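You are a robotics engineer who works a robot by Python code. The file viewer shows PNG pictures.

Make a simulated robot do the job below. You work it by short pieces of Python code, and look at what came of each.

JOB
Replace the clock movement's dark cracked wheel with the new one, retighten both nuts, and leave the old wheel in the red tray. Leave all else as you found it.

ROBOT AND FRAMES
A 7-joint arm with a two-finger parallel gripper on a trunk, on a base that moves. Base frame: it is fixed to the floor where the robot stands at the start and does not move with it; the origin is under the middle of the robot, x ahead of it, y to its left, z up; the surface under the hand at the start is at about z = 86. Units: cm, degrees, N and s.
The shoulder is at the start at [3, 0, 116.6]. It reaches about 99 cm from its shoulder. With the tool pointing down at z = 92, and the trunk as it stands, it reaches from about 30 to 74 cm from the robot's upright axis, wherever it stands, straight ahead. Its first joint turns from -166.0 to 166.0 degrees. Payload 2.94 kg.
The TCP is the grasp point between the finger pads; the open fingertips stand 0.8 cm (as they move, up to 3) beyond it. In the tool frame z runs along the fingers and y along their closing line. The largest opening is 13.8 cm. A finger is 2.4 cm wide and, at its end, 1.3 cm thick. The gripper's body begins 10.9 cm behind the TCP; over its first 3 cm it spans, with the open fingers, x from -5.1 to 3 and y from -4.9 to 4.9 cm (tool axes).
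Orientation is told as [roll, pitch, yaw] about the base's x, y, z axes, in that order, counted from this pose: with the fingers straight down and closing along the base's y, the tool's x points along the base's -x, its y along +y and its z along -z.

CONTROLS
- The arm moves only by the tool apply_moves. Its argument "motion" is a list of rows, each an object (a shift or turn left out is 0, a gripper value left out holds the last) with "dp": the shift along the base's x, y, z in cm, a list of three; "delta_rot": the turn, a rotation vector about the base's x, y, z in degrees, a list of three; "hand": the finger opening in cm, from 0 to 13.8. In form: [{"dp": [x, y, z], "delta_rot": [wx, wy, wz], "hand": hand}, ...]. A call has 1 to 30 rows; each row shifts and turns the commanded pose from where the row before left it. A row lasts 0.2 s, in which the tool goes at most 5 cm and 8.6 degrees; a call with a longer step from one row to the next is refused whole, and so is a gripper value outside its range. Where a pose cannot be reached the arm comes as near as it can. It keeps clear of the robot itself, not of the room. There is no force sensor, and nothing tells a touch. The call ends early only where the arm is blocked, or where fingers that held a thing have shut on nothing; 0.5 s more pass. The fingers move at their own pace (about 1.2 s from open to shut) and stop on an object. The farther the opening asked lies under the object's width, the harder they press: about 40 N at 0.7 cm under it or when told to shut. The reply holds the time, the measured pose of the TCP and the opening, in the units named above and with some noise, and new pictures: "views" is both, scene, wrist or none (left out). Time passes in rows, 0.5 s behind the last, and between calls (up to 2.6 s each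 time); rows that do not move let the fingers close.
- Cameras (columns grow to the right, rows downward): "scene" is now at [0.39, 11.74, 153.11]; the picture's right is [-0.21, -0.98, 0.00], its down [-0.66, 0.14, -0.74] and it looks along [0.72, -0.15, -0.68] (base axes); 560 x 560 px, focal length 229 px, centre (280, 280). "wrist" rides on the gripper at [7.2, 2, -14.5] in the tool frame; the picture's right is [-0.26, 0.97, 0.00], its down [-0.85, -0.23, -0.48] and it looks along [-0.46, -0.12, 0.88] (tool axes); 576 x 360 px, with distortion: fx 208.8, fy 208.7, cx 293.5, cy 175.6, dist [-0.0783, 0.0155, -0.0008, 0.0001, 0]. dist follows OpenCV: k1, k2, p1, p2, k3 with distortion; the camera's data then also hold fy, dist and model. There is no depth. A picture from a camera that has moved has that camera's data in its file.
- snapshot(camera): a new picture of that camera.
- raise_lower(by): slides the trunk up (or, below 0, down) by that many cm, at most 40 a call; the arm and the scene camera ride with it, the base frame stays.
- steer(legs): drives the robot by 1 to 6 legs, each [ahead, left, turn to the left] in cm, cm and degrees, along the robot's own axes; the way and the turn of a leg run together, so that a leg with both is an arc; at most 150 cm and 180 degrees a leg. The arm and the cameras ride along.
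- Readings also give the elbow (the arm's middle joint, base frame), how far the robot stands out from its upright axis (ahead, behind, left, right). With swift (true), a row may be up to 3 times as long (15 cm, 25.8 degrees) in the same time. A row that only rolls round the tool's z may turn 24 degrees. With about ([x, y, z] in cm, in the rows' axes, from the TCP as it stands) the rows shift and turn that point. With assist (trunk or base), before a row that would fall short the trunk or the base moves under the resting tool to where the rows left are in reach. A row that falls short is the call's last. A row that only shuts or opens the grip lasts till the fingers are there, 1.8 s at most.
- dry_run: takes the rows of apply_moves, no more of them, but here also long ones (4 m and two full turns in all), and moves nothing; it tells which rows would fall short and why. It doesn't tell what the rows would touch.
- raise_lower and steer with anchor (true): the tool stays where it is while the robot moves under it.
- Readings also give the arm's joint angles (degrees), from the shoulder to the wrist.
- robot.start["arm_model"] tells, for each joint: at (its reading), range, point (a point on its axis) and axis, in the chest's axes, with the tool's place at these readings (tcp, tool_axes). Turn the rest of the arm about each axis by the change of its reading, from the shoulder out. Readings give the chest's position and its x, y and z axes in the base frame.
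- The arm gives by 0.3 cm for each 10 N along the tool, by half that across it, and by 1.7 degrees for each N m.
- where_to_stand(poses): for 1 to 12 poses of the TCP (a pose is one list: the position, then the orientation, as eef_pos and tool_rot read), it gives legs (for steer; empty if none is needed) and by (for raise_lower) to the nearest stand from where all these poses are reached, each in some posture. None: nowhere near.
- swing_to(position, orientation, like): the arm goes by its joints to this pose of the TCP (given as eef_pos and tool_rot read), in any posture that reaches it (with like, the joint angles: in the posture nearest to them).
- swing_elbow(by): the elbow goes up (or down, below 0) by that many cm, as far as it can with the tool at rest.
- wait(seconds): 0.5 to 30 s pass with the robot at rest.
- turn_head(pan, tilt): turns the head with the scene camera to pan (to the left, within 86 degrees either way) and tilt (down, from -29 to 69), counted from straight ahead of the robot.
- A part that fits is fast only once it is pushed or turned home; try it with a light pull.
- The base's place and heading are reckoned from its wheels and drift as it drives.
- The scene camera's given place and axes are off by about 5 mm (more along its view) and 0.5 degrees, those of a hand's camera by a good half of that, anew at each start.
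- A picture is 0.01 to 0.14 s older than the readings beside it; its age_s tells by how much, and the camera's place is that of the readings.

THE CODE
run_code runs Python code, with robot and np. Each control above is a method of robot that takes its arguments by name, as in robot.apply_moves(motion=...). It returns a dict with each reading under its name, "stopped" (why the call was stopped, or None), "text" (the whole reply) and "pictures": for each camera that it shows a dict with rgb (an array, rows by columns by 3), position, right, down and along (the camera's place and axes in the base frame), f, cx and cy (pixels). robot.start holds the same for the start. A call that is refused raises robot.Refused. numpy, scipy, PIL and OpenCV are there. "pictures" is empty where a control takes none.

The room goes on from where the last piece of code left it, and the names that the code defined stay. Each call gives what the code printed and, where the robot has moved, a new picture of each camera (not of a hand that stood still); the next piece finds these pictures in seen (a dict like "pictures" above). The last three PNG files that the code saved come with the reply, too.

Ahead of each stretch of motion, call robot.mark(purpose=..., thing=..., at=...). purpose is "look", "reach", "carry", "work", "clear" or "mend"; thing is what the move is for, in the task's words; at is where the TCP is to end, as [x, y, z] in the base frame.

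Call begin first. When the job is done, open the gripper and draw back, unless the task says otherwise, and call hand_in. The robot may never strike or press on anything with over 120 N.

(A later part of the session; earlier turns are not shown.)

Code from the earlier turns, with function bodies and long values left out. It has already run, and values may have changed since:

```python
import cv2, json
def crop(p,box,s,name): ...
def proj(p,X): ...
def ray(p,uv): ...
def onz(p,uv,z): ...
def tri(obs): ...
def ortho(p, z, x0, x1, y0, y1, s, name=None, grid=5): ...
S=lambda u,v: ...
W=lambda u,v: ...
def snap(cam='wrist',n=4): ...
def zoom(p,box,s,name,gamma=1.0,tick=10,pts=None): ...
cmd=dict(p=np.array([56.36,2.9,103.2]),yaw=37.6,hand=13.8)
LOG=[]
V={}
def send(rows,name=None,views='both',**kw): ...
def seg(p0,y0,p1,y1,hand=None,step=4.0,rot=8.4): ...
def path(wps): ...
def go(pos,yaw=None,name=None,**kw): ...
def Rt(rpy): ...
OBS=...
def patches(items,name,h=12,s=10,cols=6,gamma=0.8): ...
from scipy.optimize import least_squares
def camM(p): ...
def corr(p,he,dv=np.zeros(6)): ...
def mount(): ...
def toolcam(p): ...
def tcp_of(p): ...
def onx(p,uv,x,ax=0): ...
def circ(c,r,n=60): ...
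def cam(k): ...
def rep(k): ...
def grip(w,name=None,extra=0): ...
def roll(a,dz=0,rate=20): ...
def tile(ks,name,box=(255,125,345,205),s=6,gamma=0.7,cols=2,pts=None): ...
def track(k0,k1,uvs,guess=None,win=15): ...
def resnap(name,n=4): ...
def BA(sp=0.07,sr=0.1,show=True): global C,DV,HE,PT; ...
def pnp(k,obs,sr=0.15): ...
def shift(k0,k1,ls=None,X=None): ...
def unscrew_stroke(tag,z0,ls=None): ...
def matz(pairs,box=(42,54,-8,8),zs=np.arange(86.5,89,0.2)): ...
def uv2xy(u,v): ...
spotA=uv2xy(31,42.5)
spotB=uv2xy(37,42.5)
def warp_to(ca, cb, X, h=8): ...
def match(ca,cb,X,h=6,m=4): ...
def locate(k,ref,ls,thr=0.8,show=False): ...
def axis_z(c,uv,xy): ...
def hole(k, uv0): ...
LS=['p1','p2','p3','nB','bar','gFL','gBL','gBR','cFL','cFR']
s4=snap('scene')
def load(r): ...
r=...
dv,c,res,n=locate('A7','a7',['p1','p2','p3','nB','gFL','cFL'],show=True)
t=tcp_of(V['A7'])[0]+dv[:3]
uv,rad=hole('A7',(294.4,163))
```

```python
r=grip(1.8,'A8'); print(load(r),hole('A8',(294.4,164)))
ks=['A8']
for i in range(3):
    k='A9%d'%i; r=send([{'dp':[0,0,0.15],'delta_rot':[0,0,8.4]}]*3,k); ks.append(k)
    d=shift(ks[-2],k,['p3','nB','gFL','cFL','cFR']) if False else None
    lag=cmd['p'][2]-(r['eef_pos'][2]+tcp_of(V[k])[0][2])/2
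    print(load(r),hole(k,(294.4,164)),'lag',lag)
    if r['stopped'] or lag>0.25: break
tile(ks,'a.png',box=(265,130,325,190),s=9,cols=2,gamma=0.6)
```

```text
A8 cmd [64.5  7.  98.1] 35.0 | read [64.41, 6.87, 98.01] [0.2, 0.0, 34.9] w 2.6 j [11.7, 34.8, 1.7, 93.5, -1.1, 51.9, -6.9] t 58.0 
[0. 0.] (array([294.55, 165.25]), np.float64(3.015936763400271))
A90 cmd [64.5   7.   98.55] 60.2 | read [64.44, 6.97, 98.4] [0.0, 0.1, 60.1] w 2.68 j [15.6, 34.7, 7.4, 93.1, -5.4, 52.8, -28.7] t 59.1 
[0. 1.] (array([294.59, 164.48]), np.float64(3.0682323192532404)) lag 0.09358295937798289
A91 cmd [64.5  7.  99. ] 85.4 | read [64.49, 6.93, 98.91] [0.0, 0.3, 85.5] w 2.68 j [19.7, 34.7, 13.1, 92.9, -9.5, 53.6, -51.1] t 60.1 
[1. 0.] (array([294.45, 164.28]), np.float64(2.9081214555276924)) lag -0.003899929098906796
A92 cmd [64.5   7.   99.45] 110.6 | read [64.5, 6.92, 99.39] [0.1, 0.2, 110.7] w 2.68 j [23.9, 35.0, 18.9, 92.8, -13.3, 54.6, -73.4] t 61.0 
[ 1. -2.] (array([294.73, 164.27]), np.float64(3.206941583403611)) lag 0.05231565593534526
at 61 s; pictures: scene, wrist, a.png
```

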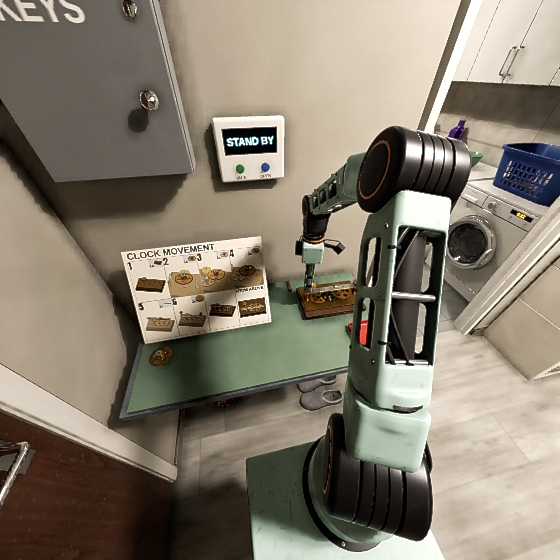

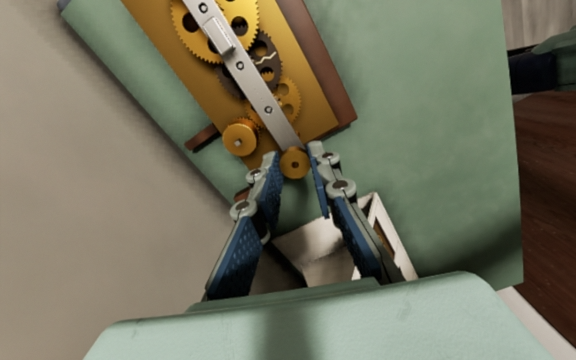

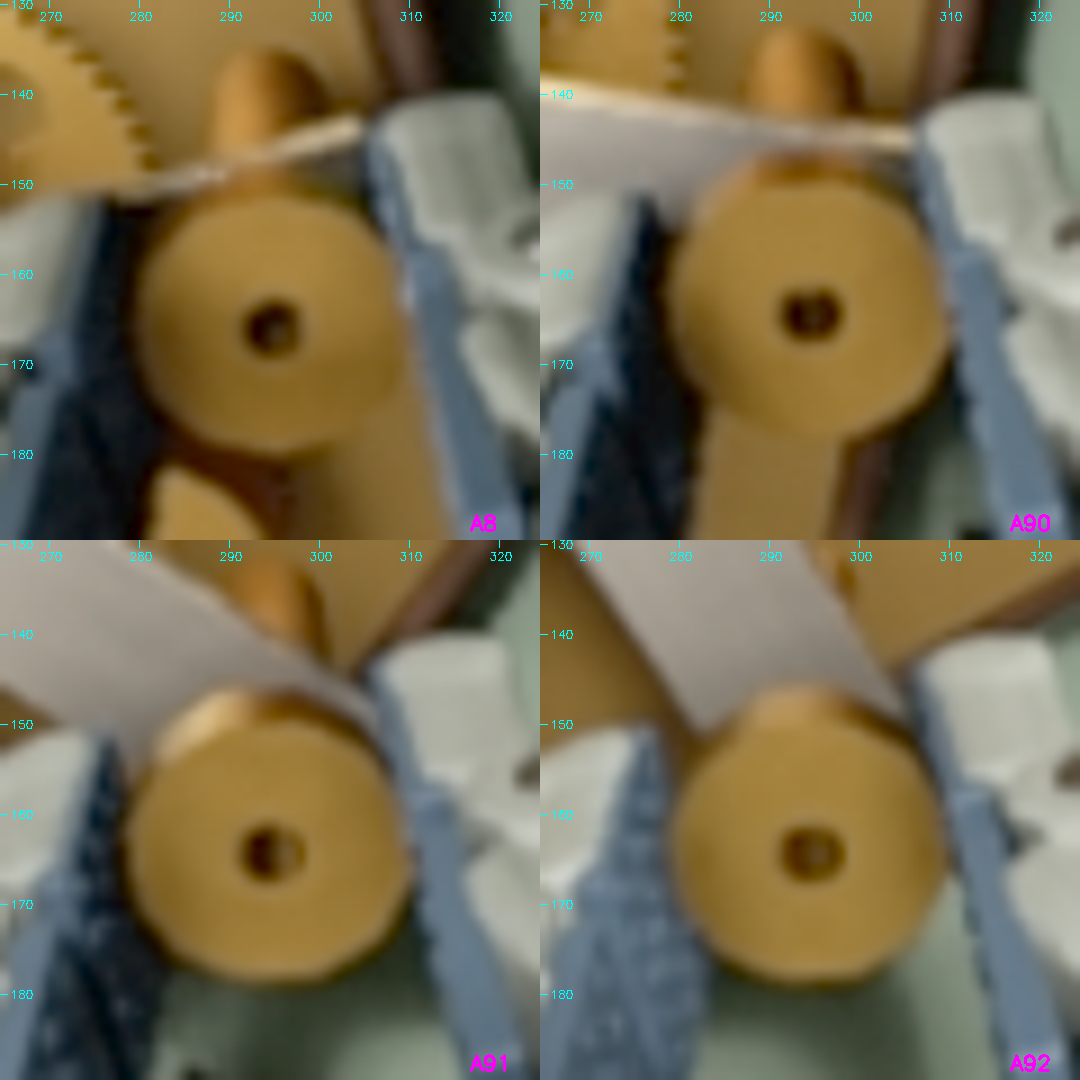

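```python
robot.mark(purpose="carry",thing="first nut",at=[*map(float,spotA),90.5])
r=send(path([([64.5,7.0,100.3],None,dict(step=0.5)),([*uv2xy(32.6,52),100.2],94),([*uv2xy(31.3,44.5),95.5],52),([*spotA,91.6],35),([*spotA,90.5],None,dict(step=0.4))])+[{}],'A10')
print(load(r),hole('A10',(294.4,164))); rep('A10')
zoom(V['A10'],(245,115,345,205),10,'a.png',0.7)
```

```text
A10 cmd [52.6  0.7 90.5] 35.0 | read [52.52, 0.55, 90.32] [0.3, 0.3, 35.1] w 2.68 j [12.1, 28.1, 1.6, 123.5, -1.2, 28.7, -6.9] t 64.2 
[1. 0.] (array([294.6 , 164.41]), np.float64(3.027421810840688))
   A10 tcp [52.55  0.54 90.5 ] rpy [ 0.27  0.25 34.95] err [-0.05 -0.16  0.  ] tip err [-0.06 -0.16  0.  ]
at 64 s; pictures: scene, wrist, a.png
```

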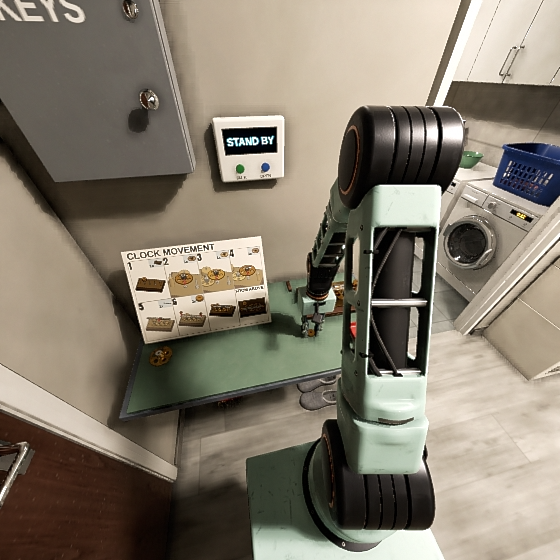

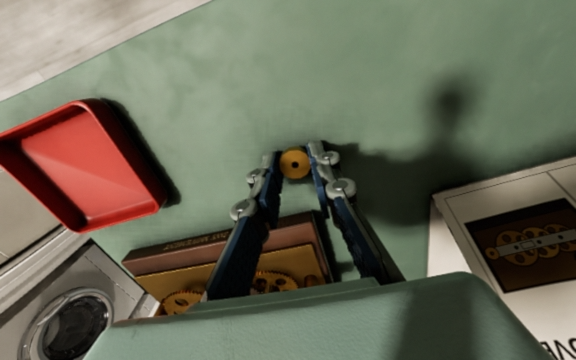

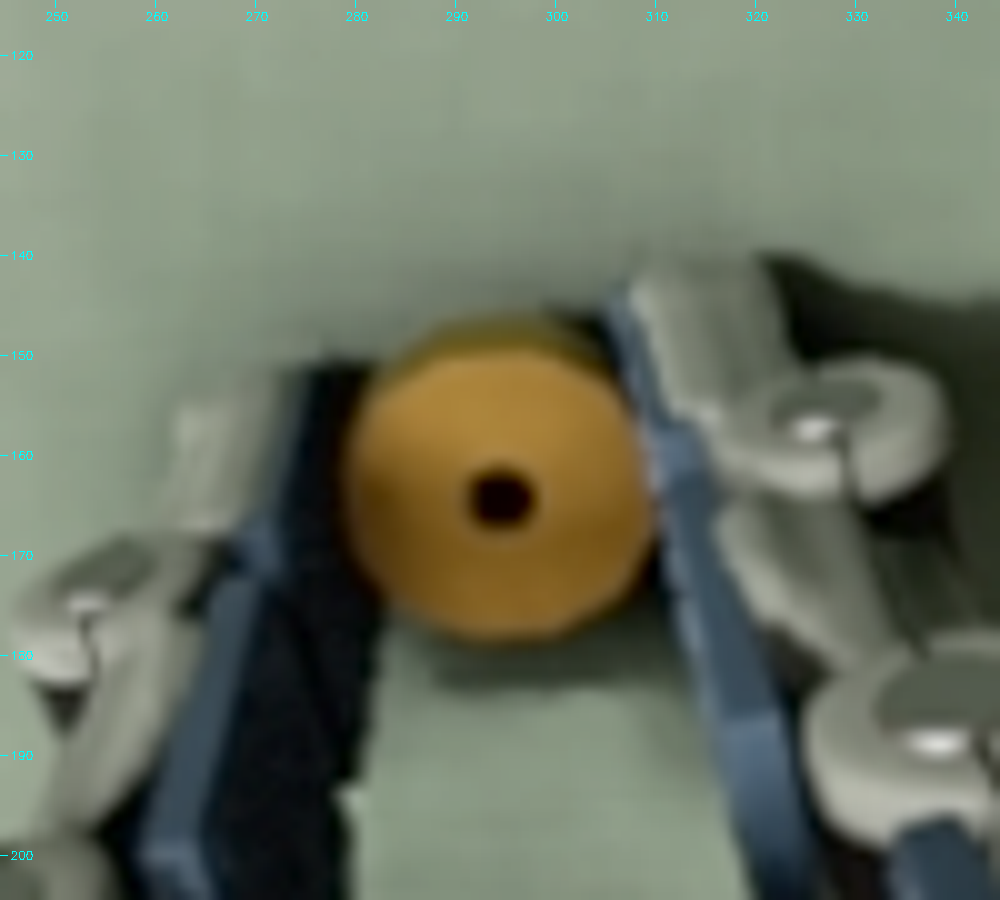

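```python
robot.mark(purpose="clear",thing="first nut",at=[*map(float,spotA),94.0])
r=send([{'dp':[0,0,-0.1]},{'hand':4.0}],'A11'); print(load(r),hole('A11',(294.4,164)))
robot.mark(purpose="reach",thing="second nut",at=[75.55,-8.13,97.9])
r=send(path([([*spotA,93.5],None,dict(step=1.6)),([*uv2xy(38,47),100.5],-45),([*uv2xy(49,54),101.5],-125),([75.55,-8.13,100.0],-160)]),'B0')
zoom(V['A11'],(245,115,345,205),7,'a.png',0.7)
zoom(cam('B0'),(80,110,350,290),4.5,'b.png',0.8,pts=[(np.array(list(PT.values())),(255,0,0))])
```

```text
A11 cmd [52.6  0.7 90.4] 35.0 | read [52.46, 0.66, 90.34] [0.2, 0.3, 35.1] w 4.05 j [12.0, 28.2, 1.6, 123.5, -1.2, 28.5, -6.9] t 64.9 
[0. 0.] (array([294.78, 164.35]), np.float64(2.955270777326884))
B0 cmd [ 75.55  -8.13 100.  ] -160.0 | read [75.51, -8.18, 100.02] [-0.1, -0.1, -159.9] w 4.05 j [4.4, 48.2, -41.0, 77.4, 32.4, 66.3, 148.8] t 70.8
at 71 s; pictures: scene, wrist, a.png, b.png
```

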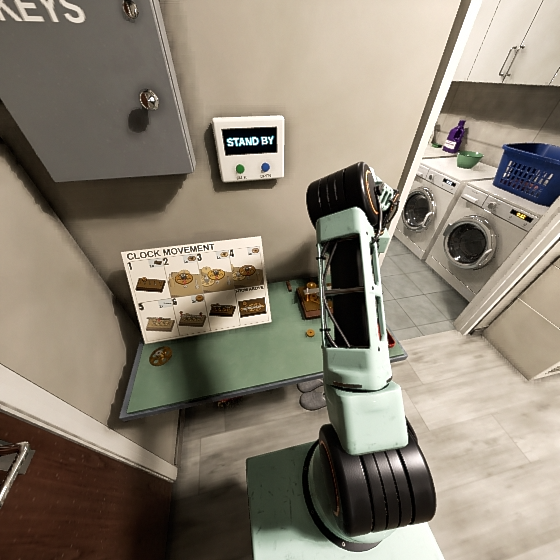

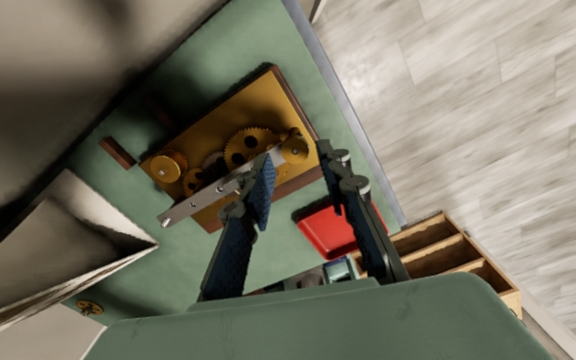

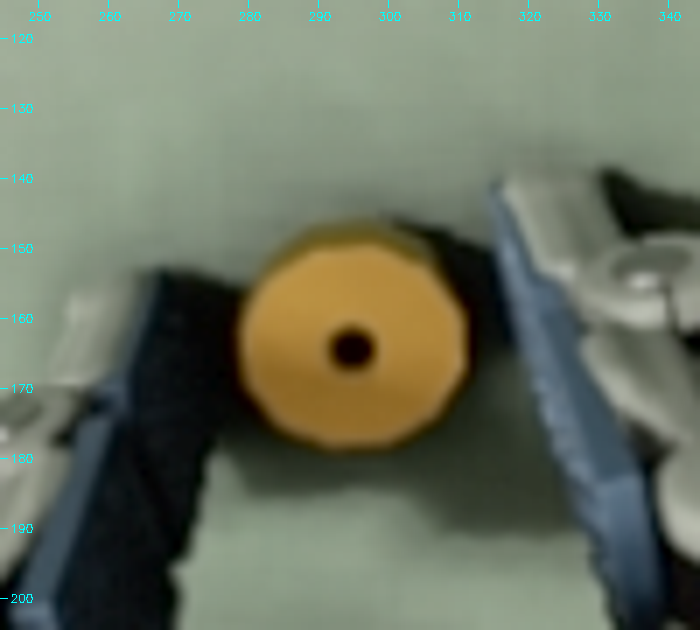

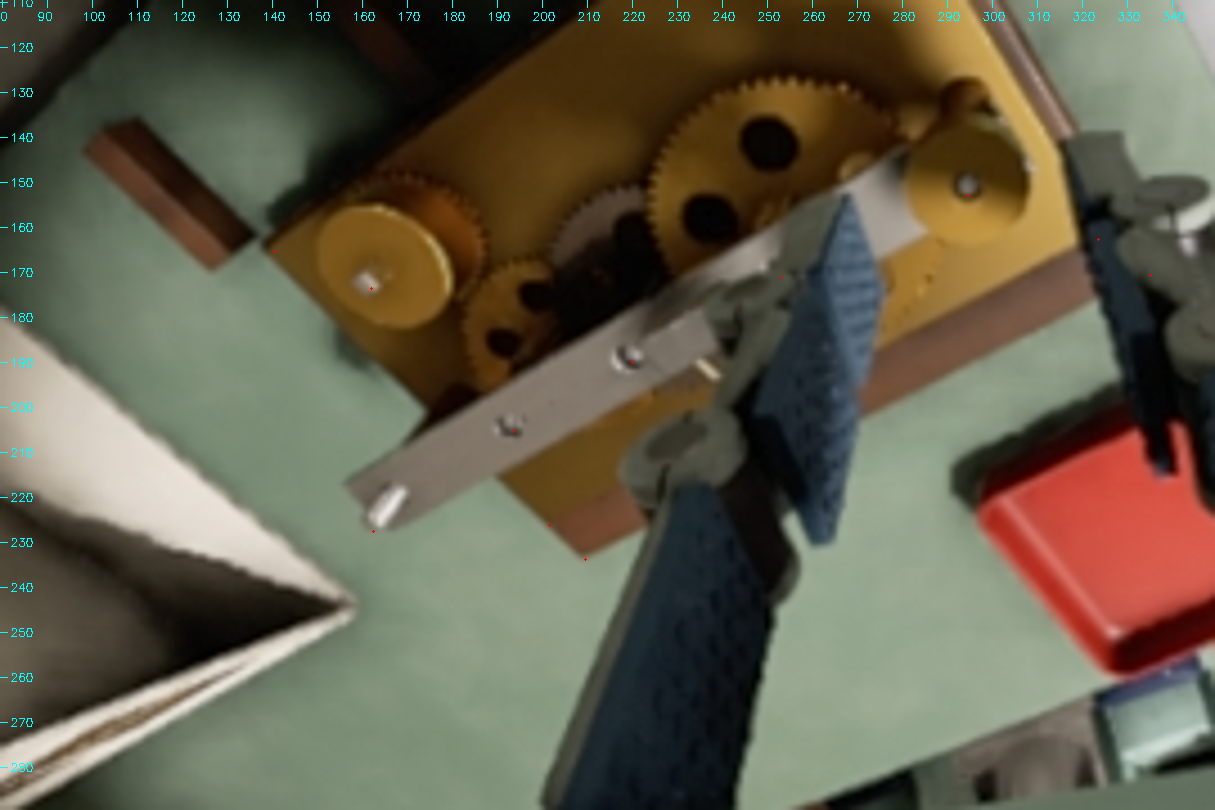

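```python
uv,rad=hole('B0',(294.5,151)); print(uv,rad)
OBS['B0']=dict(nB=tuple(uv),p1=(192.7,204.3),p2=(219,189),bar=(161,172.3),gBL=(139.5,164.7),cFL=(209.3,233.8),gBR=(273.3,67.5))
OBS['A7']=dict(p2=(209.3,180.4),p3=(168,193),nB=(120.7,209.5),bar=(277.9,198.3),gFL=(293.3,90.8),cFL=(291.5,64.8),cFR=(107.5,129.7),gFR=(117.5,149.3),gBL=(319.5,188.8),gBR=(172.5,223.5))
patches([(k,l,uv) for k in ['B0','A7'] for l,uv in OBS[k].items()],'a.png',cols=5,gamma=0.6)
```

```text
[294.37 151.1 ] 2.9138049155662533
at 71 s; pictures: a.png
```

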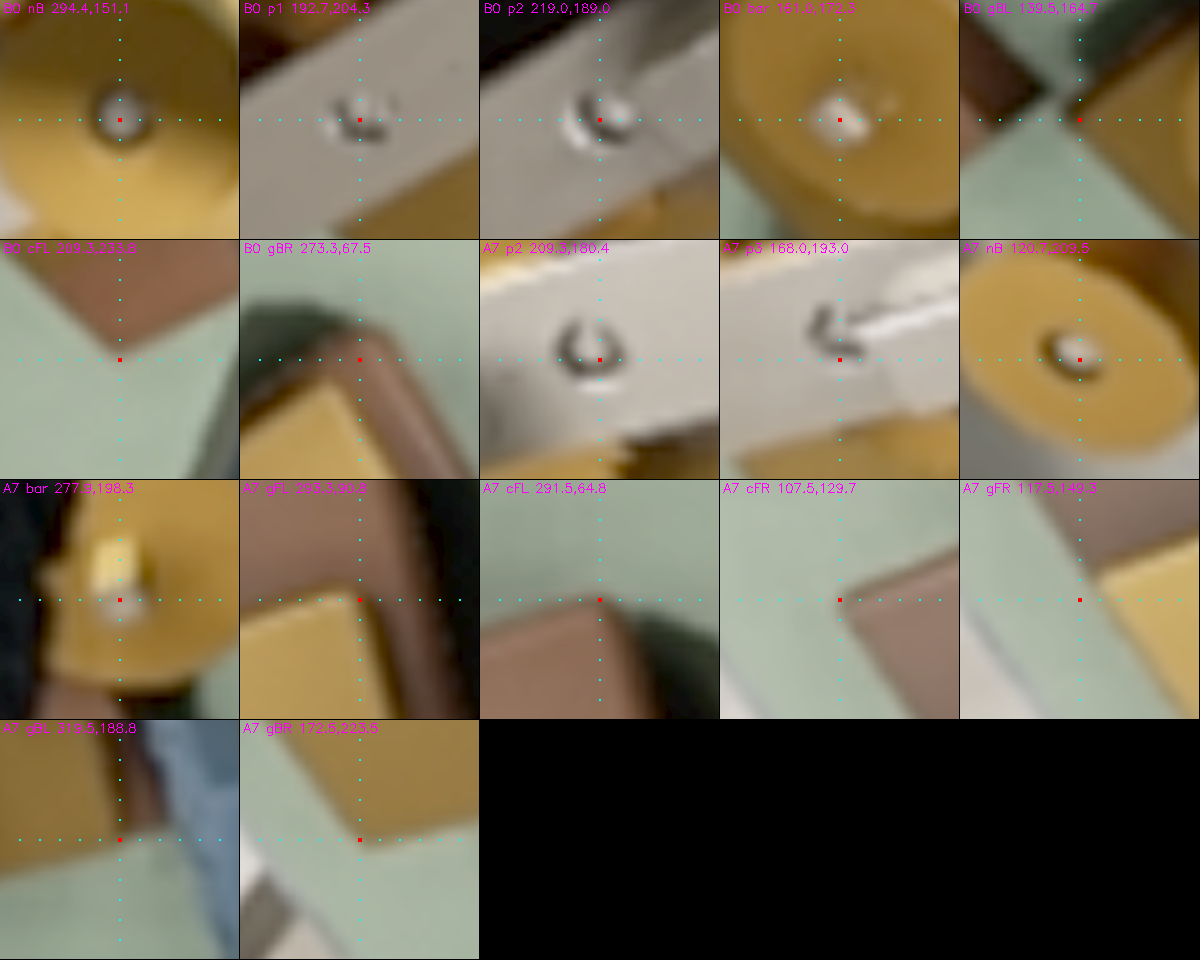

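```python
OBS['B0']=dict(nB=(294.45,150.8),p1=(192.8,203.9),p2=(219.0,188.9),bar=(161.1,172.2),gBL=(139.5,164.9),cFL=(209.3,233.5),gBR=(270.6,69.6))
OBS['A7']=dict(p2=(208.4,179.6),p3=(168,190.3),nB=(120.3,209),bar=(278.1,198.5),gFL=(293.1,90),cFL=(291.6,65),cFR=(107.7,130.1),gFR=(118.8,146.8),gBL=(319.3,189),gBR=(172.7,224.3))
MP,MM=mount(); print(MP)
BA(show=False)
```

```text
[  7.19   1.95 -14.44]
chi2 95.26637118458996 dof 130 HE [-0.11 -0.16 -0.07 -0.29  0.1  -0.25] +- [0.04 0.13 0.22 0.09 0.09 0.15]
bar [70.5   7.28 93.27] [0.03 0.03 0.26] 
cFL [57.48  4.23 89.61] [0.04 0.04 0.27] 
cFR [ 70.93 -14.07  89.57] [0.07 0.1  0.28] 
gBL [69.56 12.34 90.04] [0.04 0.04 0.27] 
gBR [82.3  -5.02 90.08] [0.08 0.07 0.27] 
gFL [59.6   5.06 90.18] [0.03 0.03 0.27] 
gFR [ 72.27 -12.24  90.26] [0.09 0.1  0.29] 
nA [64.55  7.02 96.09] [0.03 0.03 0.26] 
nB [75.68 -8.16 96.06] [0.06 0.06 0.26] 
p1 [67.28  3.29 94.68] [0.03 0.02 0.26] 
p2 [69.8  -0.13 94.69] [0.03 0.03 0.26] 
p3 [72.61 -3.97 94.67] [0.05 0.04 0.26] 
w1 dv [ 0.03 -0.01  0.02 -0.03 -0.01 -0.02] true-read [ 0.01 -0.03 -0.06] true-cmd [ 0.01 -0.03  0.03]
a1 dv [ 0.01  0.01  0.04  0.03 -0.03 -0.02] true-read [ 0.02 -0.01 -0.02] true-cmd [ 0.04 -0.05  0.04]
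a2 dv [ 0.03  0.1  -0.01 -0.04 -0.03 -0.05] true-read [-0.02 -0.11  0.03] true-cmd [-0.01 -0.02  0.07]
a3 dv [-0.    0.06  0.06  0.03  0.    0.01] true-read [-0.04  0.02  0.03] true-cmd [ 0.06 -0.03 -0.07]
a4 dv [-0.1   0.04 -0.09 -0.    0.04  0.04] true-read [-0.01 -0.06 -0.12] true-cmd [0.09 0.01 0.02]
a6 dv [ 0.06 -0.03  0.04  0.01 -0.02  0.04] true-read [-0.05  0.09  0.05] true-cmd [0.12 0.02 0.06]
a7 dv [-0.04 -0.05 -0.08 -0.03 -0.   -0.09] true-read [ 0.11 -0.07  0.04] true-cmd [0.1  0.09 0.09]
a8 dv [ 0.04  0.03  0.05  0.03 -0.02  0.08] true-read [ 0.06 -0.06 -0.1 ] true-cmd [0.07 0.03 0.02]
B0 dv [-0.06 -0.04 -0.02 -0.01  0.01  0.  ] true-read [-0.01  0.01  0.05] true-cmd [-0.05 -0.04  0.07]
A7 dv [ 0.03  0.06  0.09  0.01 -0.    0.05] true-read [-0.08  0.05 -0.  ] true-cmd [-0.01 -0.03 -0.08]
at 71 s; pictures: none, as the robot has not moved
```

```python
r=send(path([([75.69,-8.14,98.4],-177),([75.69,-8.14,97.78],-185,dict(step=0.35))])+[{},{'hand':1.9}],'B1s'); print(load(r),hole('B1s',(294.4,163)))
if not r['stopped'] and 2.4<r['width']<2.9:
    robot.mark(purpose="work",thing="second nut",at=[75.68,-8.16,98.1])
    r=send(roll(16,rate=8)+roll(182,0,24)+roll(192,0.1,24),'B1e'); print(load(r),hole('B1e',(294.4,163))); print(r['text'])
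    LB=['p1','p2','bar','gBL','gBR','cFL']
    tile(['B1s','B1e'],'a.png',box=(265,130,325,190),s=9,cols=2,gamma=0.6)
```

```text
B1s cmd [75.69 -8.14 97.78] -185.0 | read [75.7, -8.17, 97.72] [0.0, -0.1, 174.8] w 2.63 j [2.3, 51.7, -45.0, 78.0, 37.6, 65.5, 171.0] t 73.2 
[1. 3.] (array([294.36, 163.01]), np.float64(3.5053062776127732))
B1e cmd [75.69 -8.14 97.88] 205.0 | read [75.62, -8.19, 97.81] [0.0, 0.0, -154.5] w 2.63 j [55.2, 51.7, 45.4, 77.9, -37.8, 65.7, -173.3] t 77.6 
[-1.  3.] (array([294.42, 162.78]), np.float64(3.248480759013192))
clock: 77.6
eef_pos: [75.62, -8.19, 97.81]
tool_rot: [0.0, 0.0, -154.5]
width: 2.63
joint angles: [55.2, 51.7, 45.4, 77.9, -37.8, 65.7, -173.3]
elbow: [46.49, -24.07, 136.76]
joints allow a turn about the tool's z of: [360.0, -10.0]
trunk travel left (down, up): [-38.6, 6.8]
robot x, y, heading: [15.24, -19.13, 37.6]
stands out: [63.8, 28.3, 28.3, 33.8]
chest position: [15.07, -19.25, 116.54]
chest axes: [[0.7913, 0.6115, -0.0001], [-0.6115, 0.7913, -0.0003], [-0.0001, 0.0003, 1.0]]
head pan, tilt: [-11.9, 42.6]
at 78 s; pictures: scene, wrist, a.png
```

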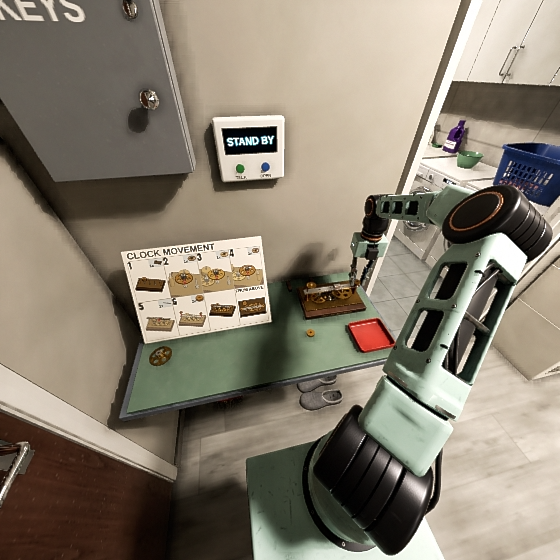

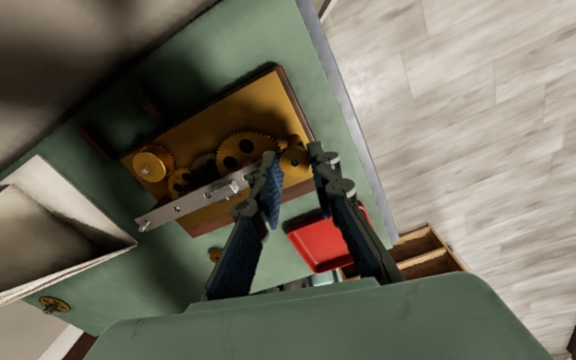

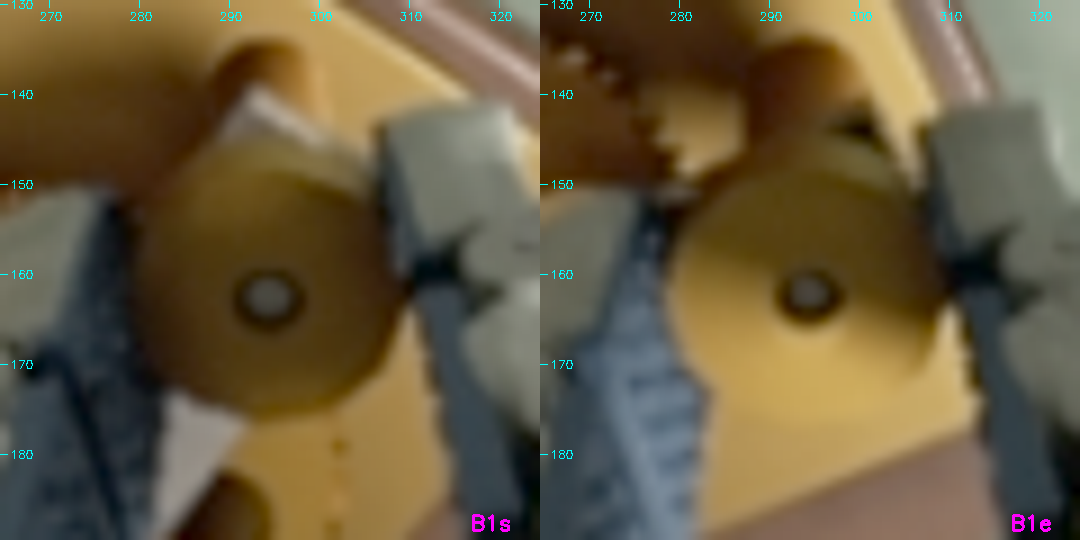

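```python
def zest(k): return (V[k]['e']['r']['eef_pos'][2]+tcp_of(V[k])[0][2])/2
ok=True
for i,(z0,a) in zip((2,3,4),((97.85,390),(97.9,390),(97.95,315))):
    r=send([{'dp':[0,0,float(z0-cmd['p'][2])],'hand':3.7},{}]+roll(-390,rate=24)+[{},{'hand':1.8}],'B%ds'%i); print(load(r),hole('B%ds'%i,(294.4,163)))
    if r['stopped'] or not 2.4<r['width']<2.9: ok=False; break
    r=send(roll(168,0,24)+roll(a-168,0.1,24),'B%de'%i); print(load(r),hole('B%de'%i,(294.4,163)),zest('B%de'%i))
    if r['stopped']: ok=False; break
ks=['B2e','B3e','B4e']
if ok:
  for i in range(3):
    k='B9%d'%i; r=send([{'dp':[0,0,0.15],'delta_rot':[0,0,8.3]}]*3,k); ks.append(k)
    lag=cmd['p'][2]-zest(k)
    print(load(r),hole(k,(294.4,164)),'lag',lag)
    if r['stopped'] or lag>0.25: break
  tile(ks,'a.png',box=(270,138,320,188),s=9,cols=3,gamma=0.55)
```

```text
B2s cmd [75.69 -8.14 97.85] -185.0 | read [75.64, -8.16, 97.78] [-0.1, 0.1, 174.9] w 2.63 j [4.4, 50.2, -40.9, 77.9, 34.1, 64.3, 173.1] t 83.1 
[0. 1.] (array([294.39, 163.28]), np.float64(3.552506016106616))
B2e cmd [75.69 -8.14 97.95] 205.0 | read [75.72, -8.09, 97.91] [0.2, 0.0, -154.6] w 2.63 j [55.3, 52.1, 45.8, 77.9, -38.4, 65.9, -172.8] t 87.0 
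[-3.  2.] (array([294.51, 163.07]), np.float64(3.261693844774646)) 97.89165529340546
B3s cmd [75.69 -8.14 97.9 ] -185.0 | read [75.64, -8.09, 97.92] [0.3, 0.2, 174.8] w 2.62 j [4.0, 50.4, -41.5, 77.9, 34.1, 64.3, 173.1] t 92.6 
[0. 0.] (array([294.57, 164.12]), np.float64(3.385778861130479))
B3e cmd [75.69 -8.14 98.  ] 205.0 | read [75.61, -8.23, 97.98] [0.4, 0.2, -154.9] w 2.62 j [55.3, 51.8, 45.8, 78.1, -38.4, 65.7, -172.3] t 96.5 
[3. 0.] (array([294.53, 163.8 ]), np.float64(3.303949636282846)) 97.9846660033646
B4s cmd [75.69 -8.14 97.95] -185.0 | read [75.64, -8.24, 97.98] [0.0, 0.2, 175.3] w 2.62 j [4.2, 50.1, -41.2, 77.9, 34.0, 64.3, 172.6] t 102.1 
[0. 0.] (array([294.61, 164.38]), np.float64(3.3371640321708242))
B4e cmd [75.69 -8.14 98.05] 130.0 | read [75.73, -8.22, 98.05] [0.1, 0.2, 130.3] w 2.62 j [44.5, 46.0, 26.0, 77.6, -21.3, 61.3, -107.6] t 105.3 
[0. 1.] (array([294.58, 164.14]), np.float64(3.3360958993987597)) 98.02033192734258
B90 cmd [75.69 -8.14 98.5 ] 154.9 | read [75.67, -8.36, 98.31] [0.1, 0.3, 155.2] w 2.62 j [47.7, 46.6, 31.3, 78.0, -25.4, 62.2, -130.1] t 106.3 
[1. 0.] (array([294.36, 165.02]), np.float64(2.9662368504228196)) lag 0.1820618307822457
B91 cmd [75.69 -8.14 98.95] 179.8 | read [75.6, -8.23, 98.91] [0.3, 0.1, 179.9] w 2.62 j [50.5, 47.6, 36.4, 77.7, -29.4, 64.1, -152.5] t 107.4 
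[0. 1.] (array([294.68, 164.59]), np.float64(3.3797226403340574)) lag -0.049046816721116215
B92 cmd [75.69 -8.14 99.4 ] 204.7 | read [75.68, -8.13, 99.24] [0.3, 0.1, -155.3] w 2.62 j [55.5, 50.8, 46.4, 77.5, -37.7, 67.3, -172.4] t 108.4 
[0. 2.] (array([294.71, 164.37]), np.float64(3.0607191046742925)) lag 0.10455290499668024
at 108 s; pictures: scene, wrist, a.png
```

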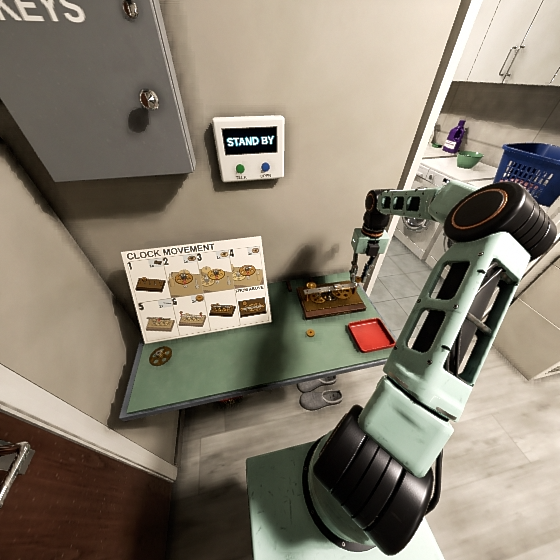

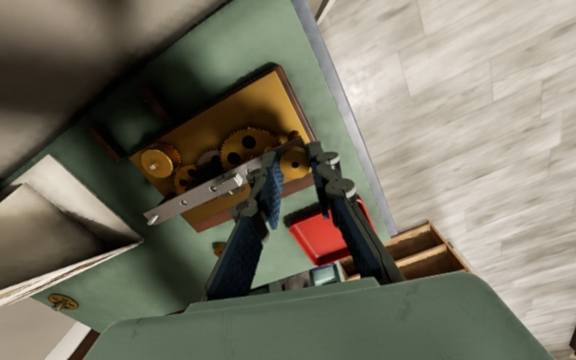

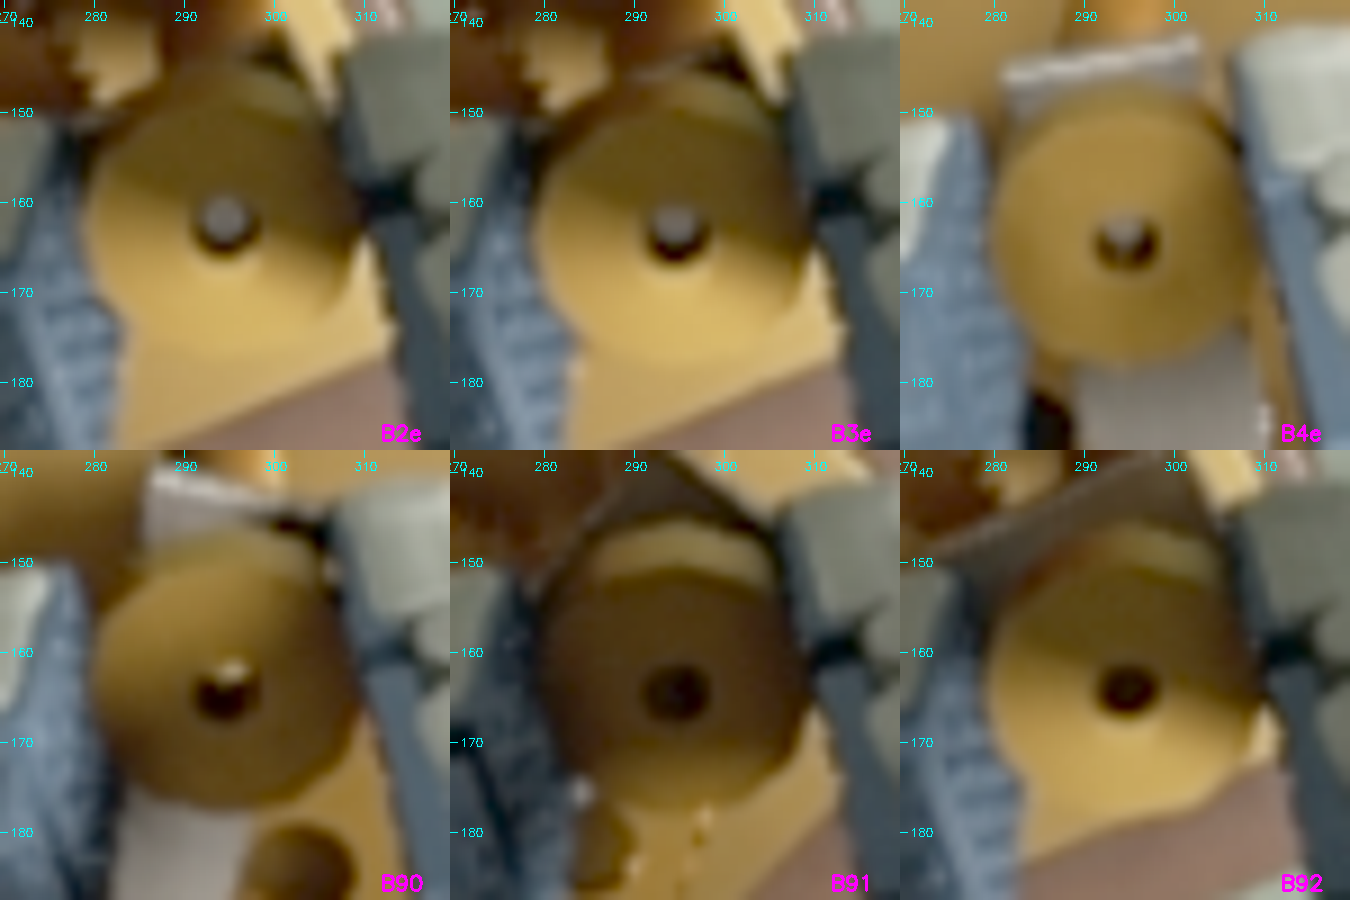

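```python
robot.mark(purpose="carry",thing="second nut",at=[*map(float,spotB),90.45])
r=send(path([([75.69,-8.14,100.4],None,dict(step=0.5)),([*uv2xy(48,51),100.6],163),([*uv2xy(38.5,43.5),96],70.6),([*spotB,91.7],37),([*spotB,90.45],None,dict(step=0.42))])+[{}],'B10')
print(load(r),hole('B10',(294.4,164))); rep('B10')
zoom(V['B10'],(245,115,345,205),8,'a.png',0.7)
# the bridge's lug
for k,n in (('a7','b.png'),('A92','c.png')):
    u,v=proj(C[k],[71.3,-2.2,95.3]).astype(int); zoom(C[k],(u-45,max(v-40,0),u+45,v+40),11,n,0.9,5)
```

```text
B10 cmd [56.2  -4.1  90.45] 37.0 | read [56.16, -4.22, 90.27] [0.2, 0.2, 37.3] w 2.62 j [27.2, 29.8, 9.8, 120.9, -9.6, 30.1, -10.1] t 113.6 
[2. 0.] (array([294.65, 164.65]), np.float64(2.961946643579058))
   B10 tcp [56.18 -4.15 90.25] rpy [-0.01  0.16 37.3 ] err [-0.02 -0.05 -0.2 ] tip err [-0.02 -0.06 -0.2 ]
at 114 s; pictures: scene, wrist, a.png, b.png, c.png
```

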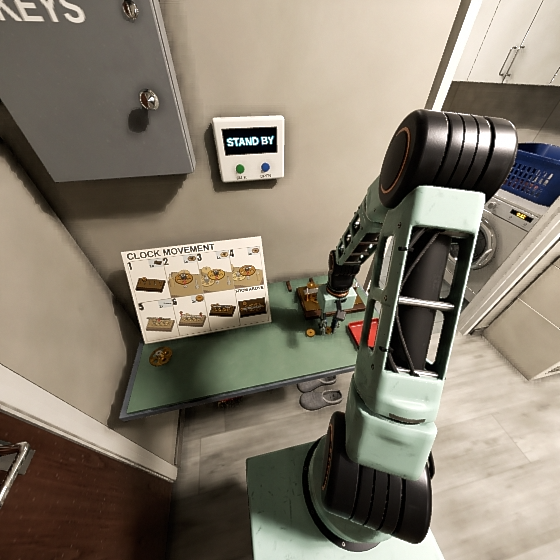

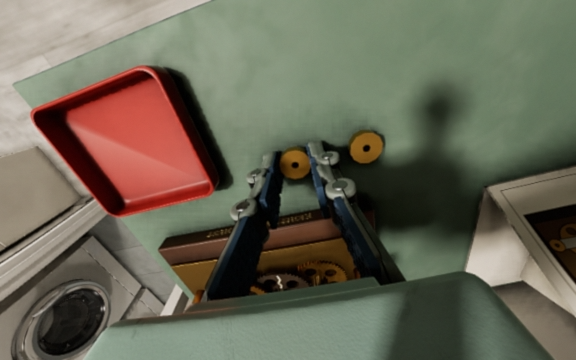

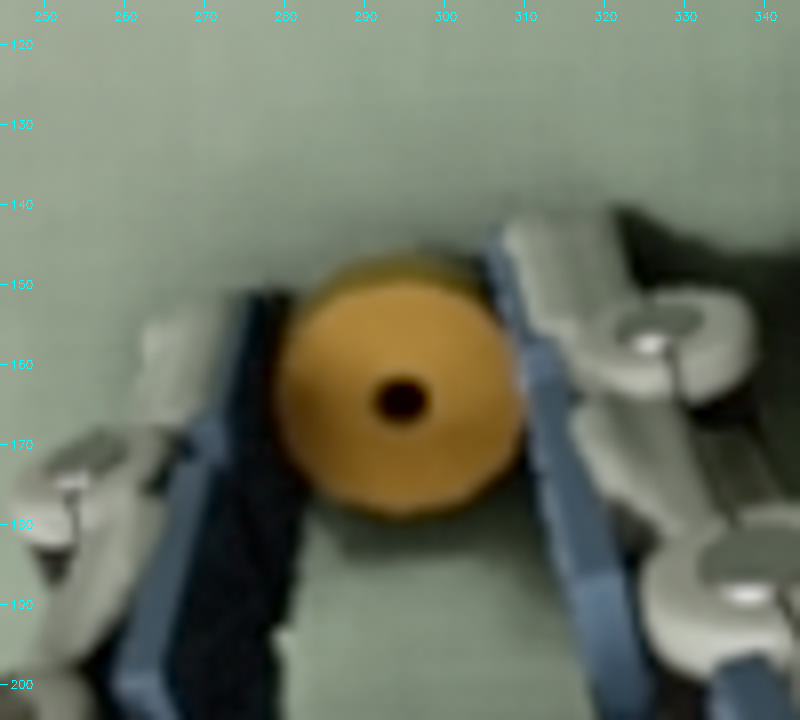

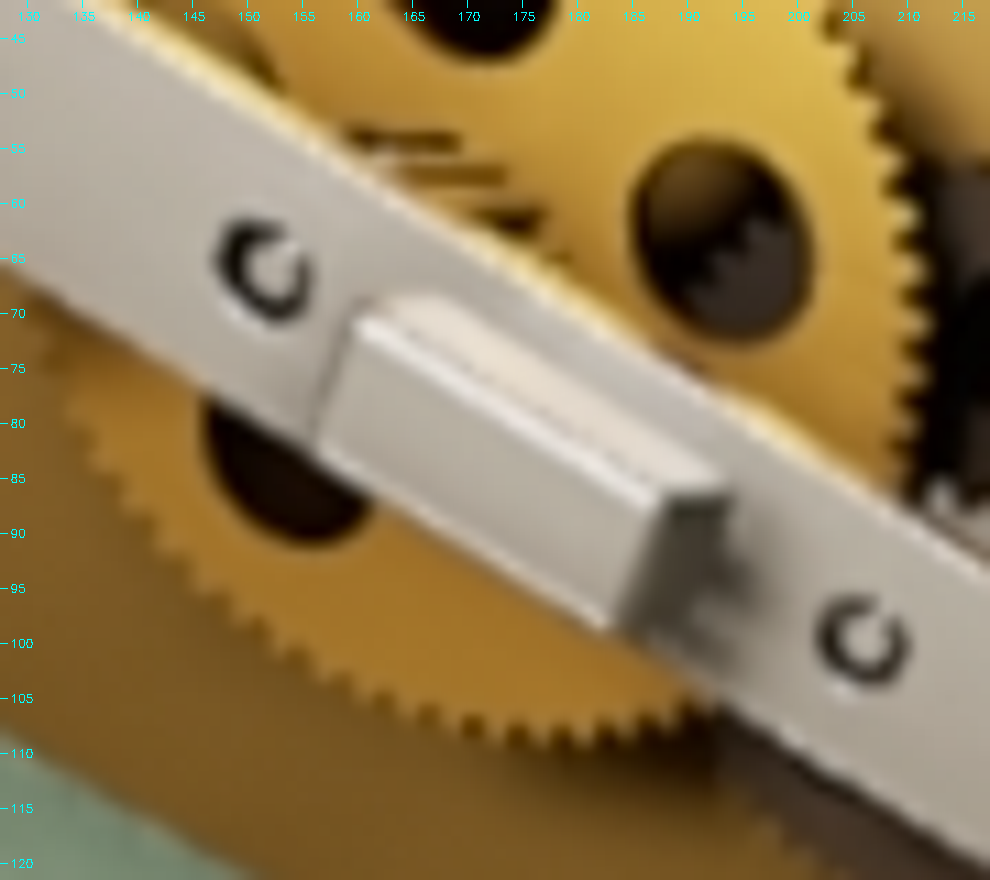

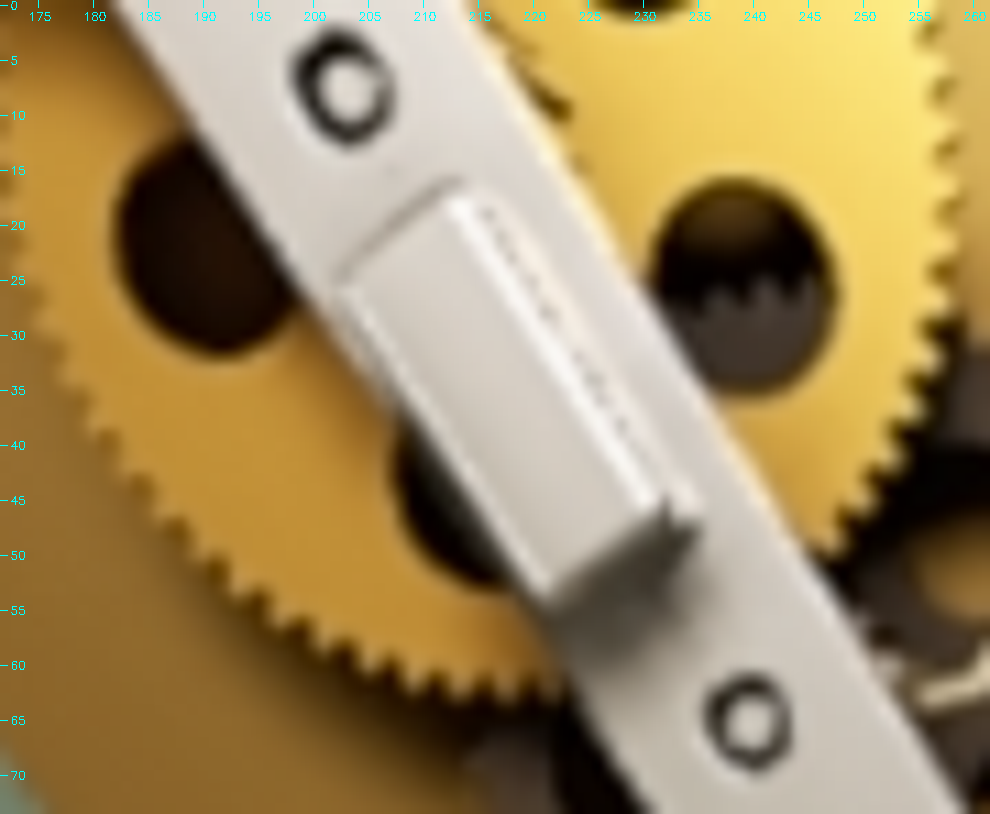

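```python
nA,nB=PT['nA'],PT['nB']; eu=(nB-nA)*[1,1,0]; eu/=np.linalg.norm(eu); ev=np.array([-eu[1],eu[0],0]); print(np.degrees(np.arctan2(eu[1],eu[0])),[((PT[l]-nA)@eu,(PT[l]-nA)@ev) for l in ['p1','p2','p3','nB']])
def CL(u,v,z): return nA*[1,1,0]+u*eu+v*ev+np.array([0,0,z])
def f(x):
    u0,u1,h,z=x
    return np.r_[proj(C['a7'],CL(u1,-h,z))-(160,69.5),proj(C['a7'],CL(u0,-h,z))-(188.3,86.2),proj(C['a7'],CL(u0,h,z))-(183.3,99.5),proj(C['a7'],CL(u1,h,z))-(156,82.7),proj(C['a7'],CL(u0,-h,94.68))-(194,85.5)]
s=least_squares(f,[10,12.5,.5,95.7]); print(s.x,s.fun); LUG=CL((s.x[0]+s.x[1])/2,0,s.x[3]); print(LUG)
# wheels: rim points
def fitrim(xy,obs):
    def f(x): return [np.linalg.norm(onz(C[k],uv,x[1])[:2]-xy[:2])-x[0] for k,uv in obs]
    s=least_squares(f,[3.5,92]); return s.x,s.fun
print('w3',fitrim(PT['p3'],[('a7',(212,68)),('a7',(180,109.3)),('a7',(161,15)),('a3',(417,92.7)),('a3',(404,157.5)),('B0',(254,126)),('B0',(223,154))]))
print('w2',fitrim(PT['p2'],[('a7',(253.5,97)),('a7',(220,56.5)),('a7',(220,128.5)),('a3',(370,100.3)),('w1',(239,182))]))
print('w1',fitrim(PT['p1'],[('a7',(287.5,115)),('a7',(259,85.8)),('a3',(333,105.5)),('w1',(267,175))]))
print(robot.dry_run(motion=[{'dp':[0,0,9]},{'dp':[*map(float,LUG[:2]-spotB),0],'delta_rot':[0,0,89]},{'dp':[*map(float,uv2xy(24,36)-LUG[:2]),0]},{'dp':[0,0,-9]}])['text'])
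```

```text
-53.74965385694564 [(np.float64(4.622423745531046), np.float64(-0.004040022508916828)), (np.float64(8.871101661227057), np.float64(0.0007273732174597414)), (np.float64(13.626030966992433), np.float64(-0.003416166986783982)), (np.float64(18.820326795145675), np.float64(1.3760217254235863e-15))]
[10.12 12.38  0.54 95.81] [ 0.36 -0.18 -0.09  0.46 -0.22 -0.37 -0.16 -0.15  0.48 -0.36]
[71.21 -2.05 95.81]
w3 (array([ 3.91, 92.  ]), array([-0.02,  0.01, -0.1 , -0.03, -0.  ,  0.06,  0.07]))
w2 (array([ 3.38, 91.41]), array([ 0.01, -0.06,  0.03,  0.  ,  0.02]))
w1 (array([ 3.05, 90.46]), array([ 0.04, -0.03, -0.02,  0.01]))
every row is in reach
at 114 s; pictures: scene, wrist
```

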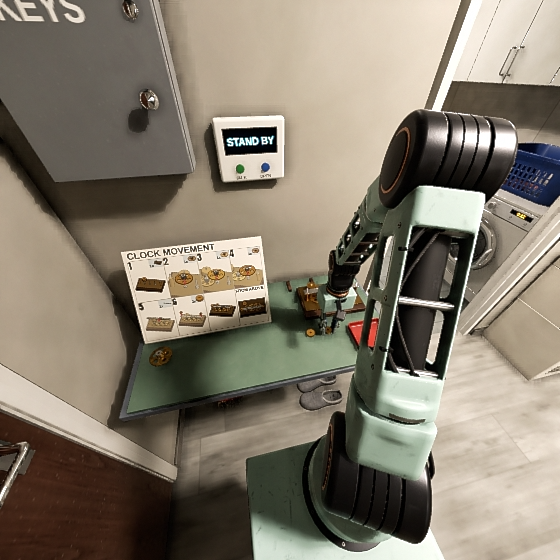

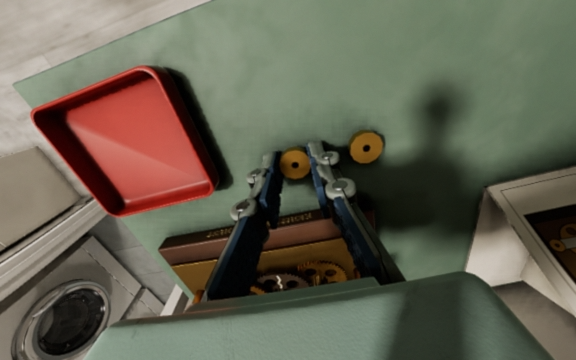

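```python
robot.mark(purpose="clear",thing="second nut",at=[*map(float,spotB),93.5])
r=send([{'hand':4.0}],'B11'); print(load(r),hole('B11',(294.4,164)))
YB=126.25
robot.mark(purpose="reach",thing="bridge",at=[71.21,-2.05,97.65])
r=send(path([([*spotB,93.5],None,dict(step=1.6)),([*uv2xy(40,47.5),99.8],79,dict(hand=2.8)),([70.6,-2.3,100.2],118),([71.21,-2.05,99.0],YB),([71.21,-2.05,97.7],None,dict(step=0.45))])+[{}],'G0'); print(load(r)); rep('G0')
zoom(V['B11'],(245,115,395,205),6,'a.png',0.7)
zoom(cam('G0'),(220,20,380,290),4.5,'b.png',0.8,pts=[(np.array(list(PT.values())),(255,0,0))])
```

```text
B11 cmd [56.2  -4.1  90.45] 37.0 | read [56.15, -4.22, 90.29] [0.2, 0.2, 37.3] w 4.01 j [27.2, 29.8, 9.7, 120.9, -9.6, 30.1, -10.1] t 114.2 
[0. 0.] (array([294.97, 164.26]), np.float64(2.966423982450749))
G0 cmd [71.21 -2.05 97.7 ] 126.2 | read [71.24, -2.15, 97.62] [-0.1, -0.2, 126.4] w 2.82 j [42.3, 42.9, 30.7, 86.3, -24.1, 57.4, -94.0] t 117.8 
[0. 1.]
   G0 tcp [71.17 -2.11 97.57] rpy [ -0.16  -0.14 126.51] err [-0.04 -0.06 -0.13] tip err [-0.04 -0.05 -0.13]
at 118 s; pictures: scene, wrist, a.png, b.png
```

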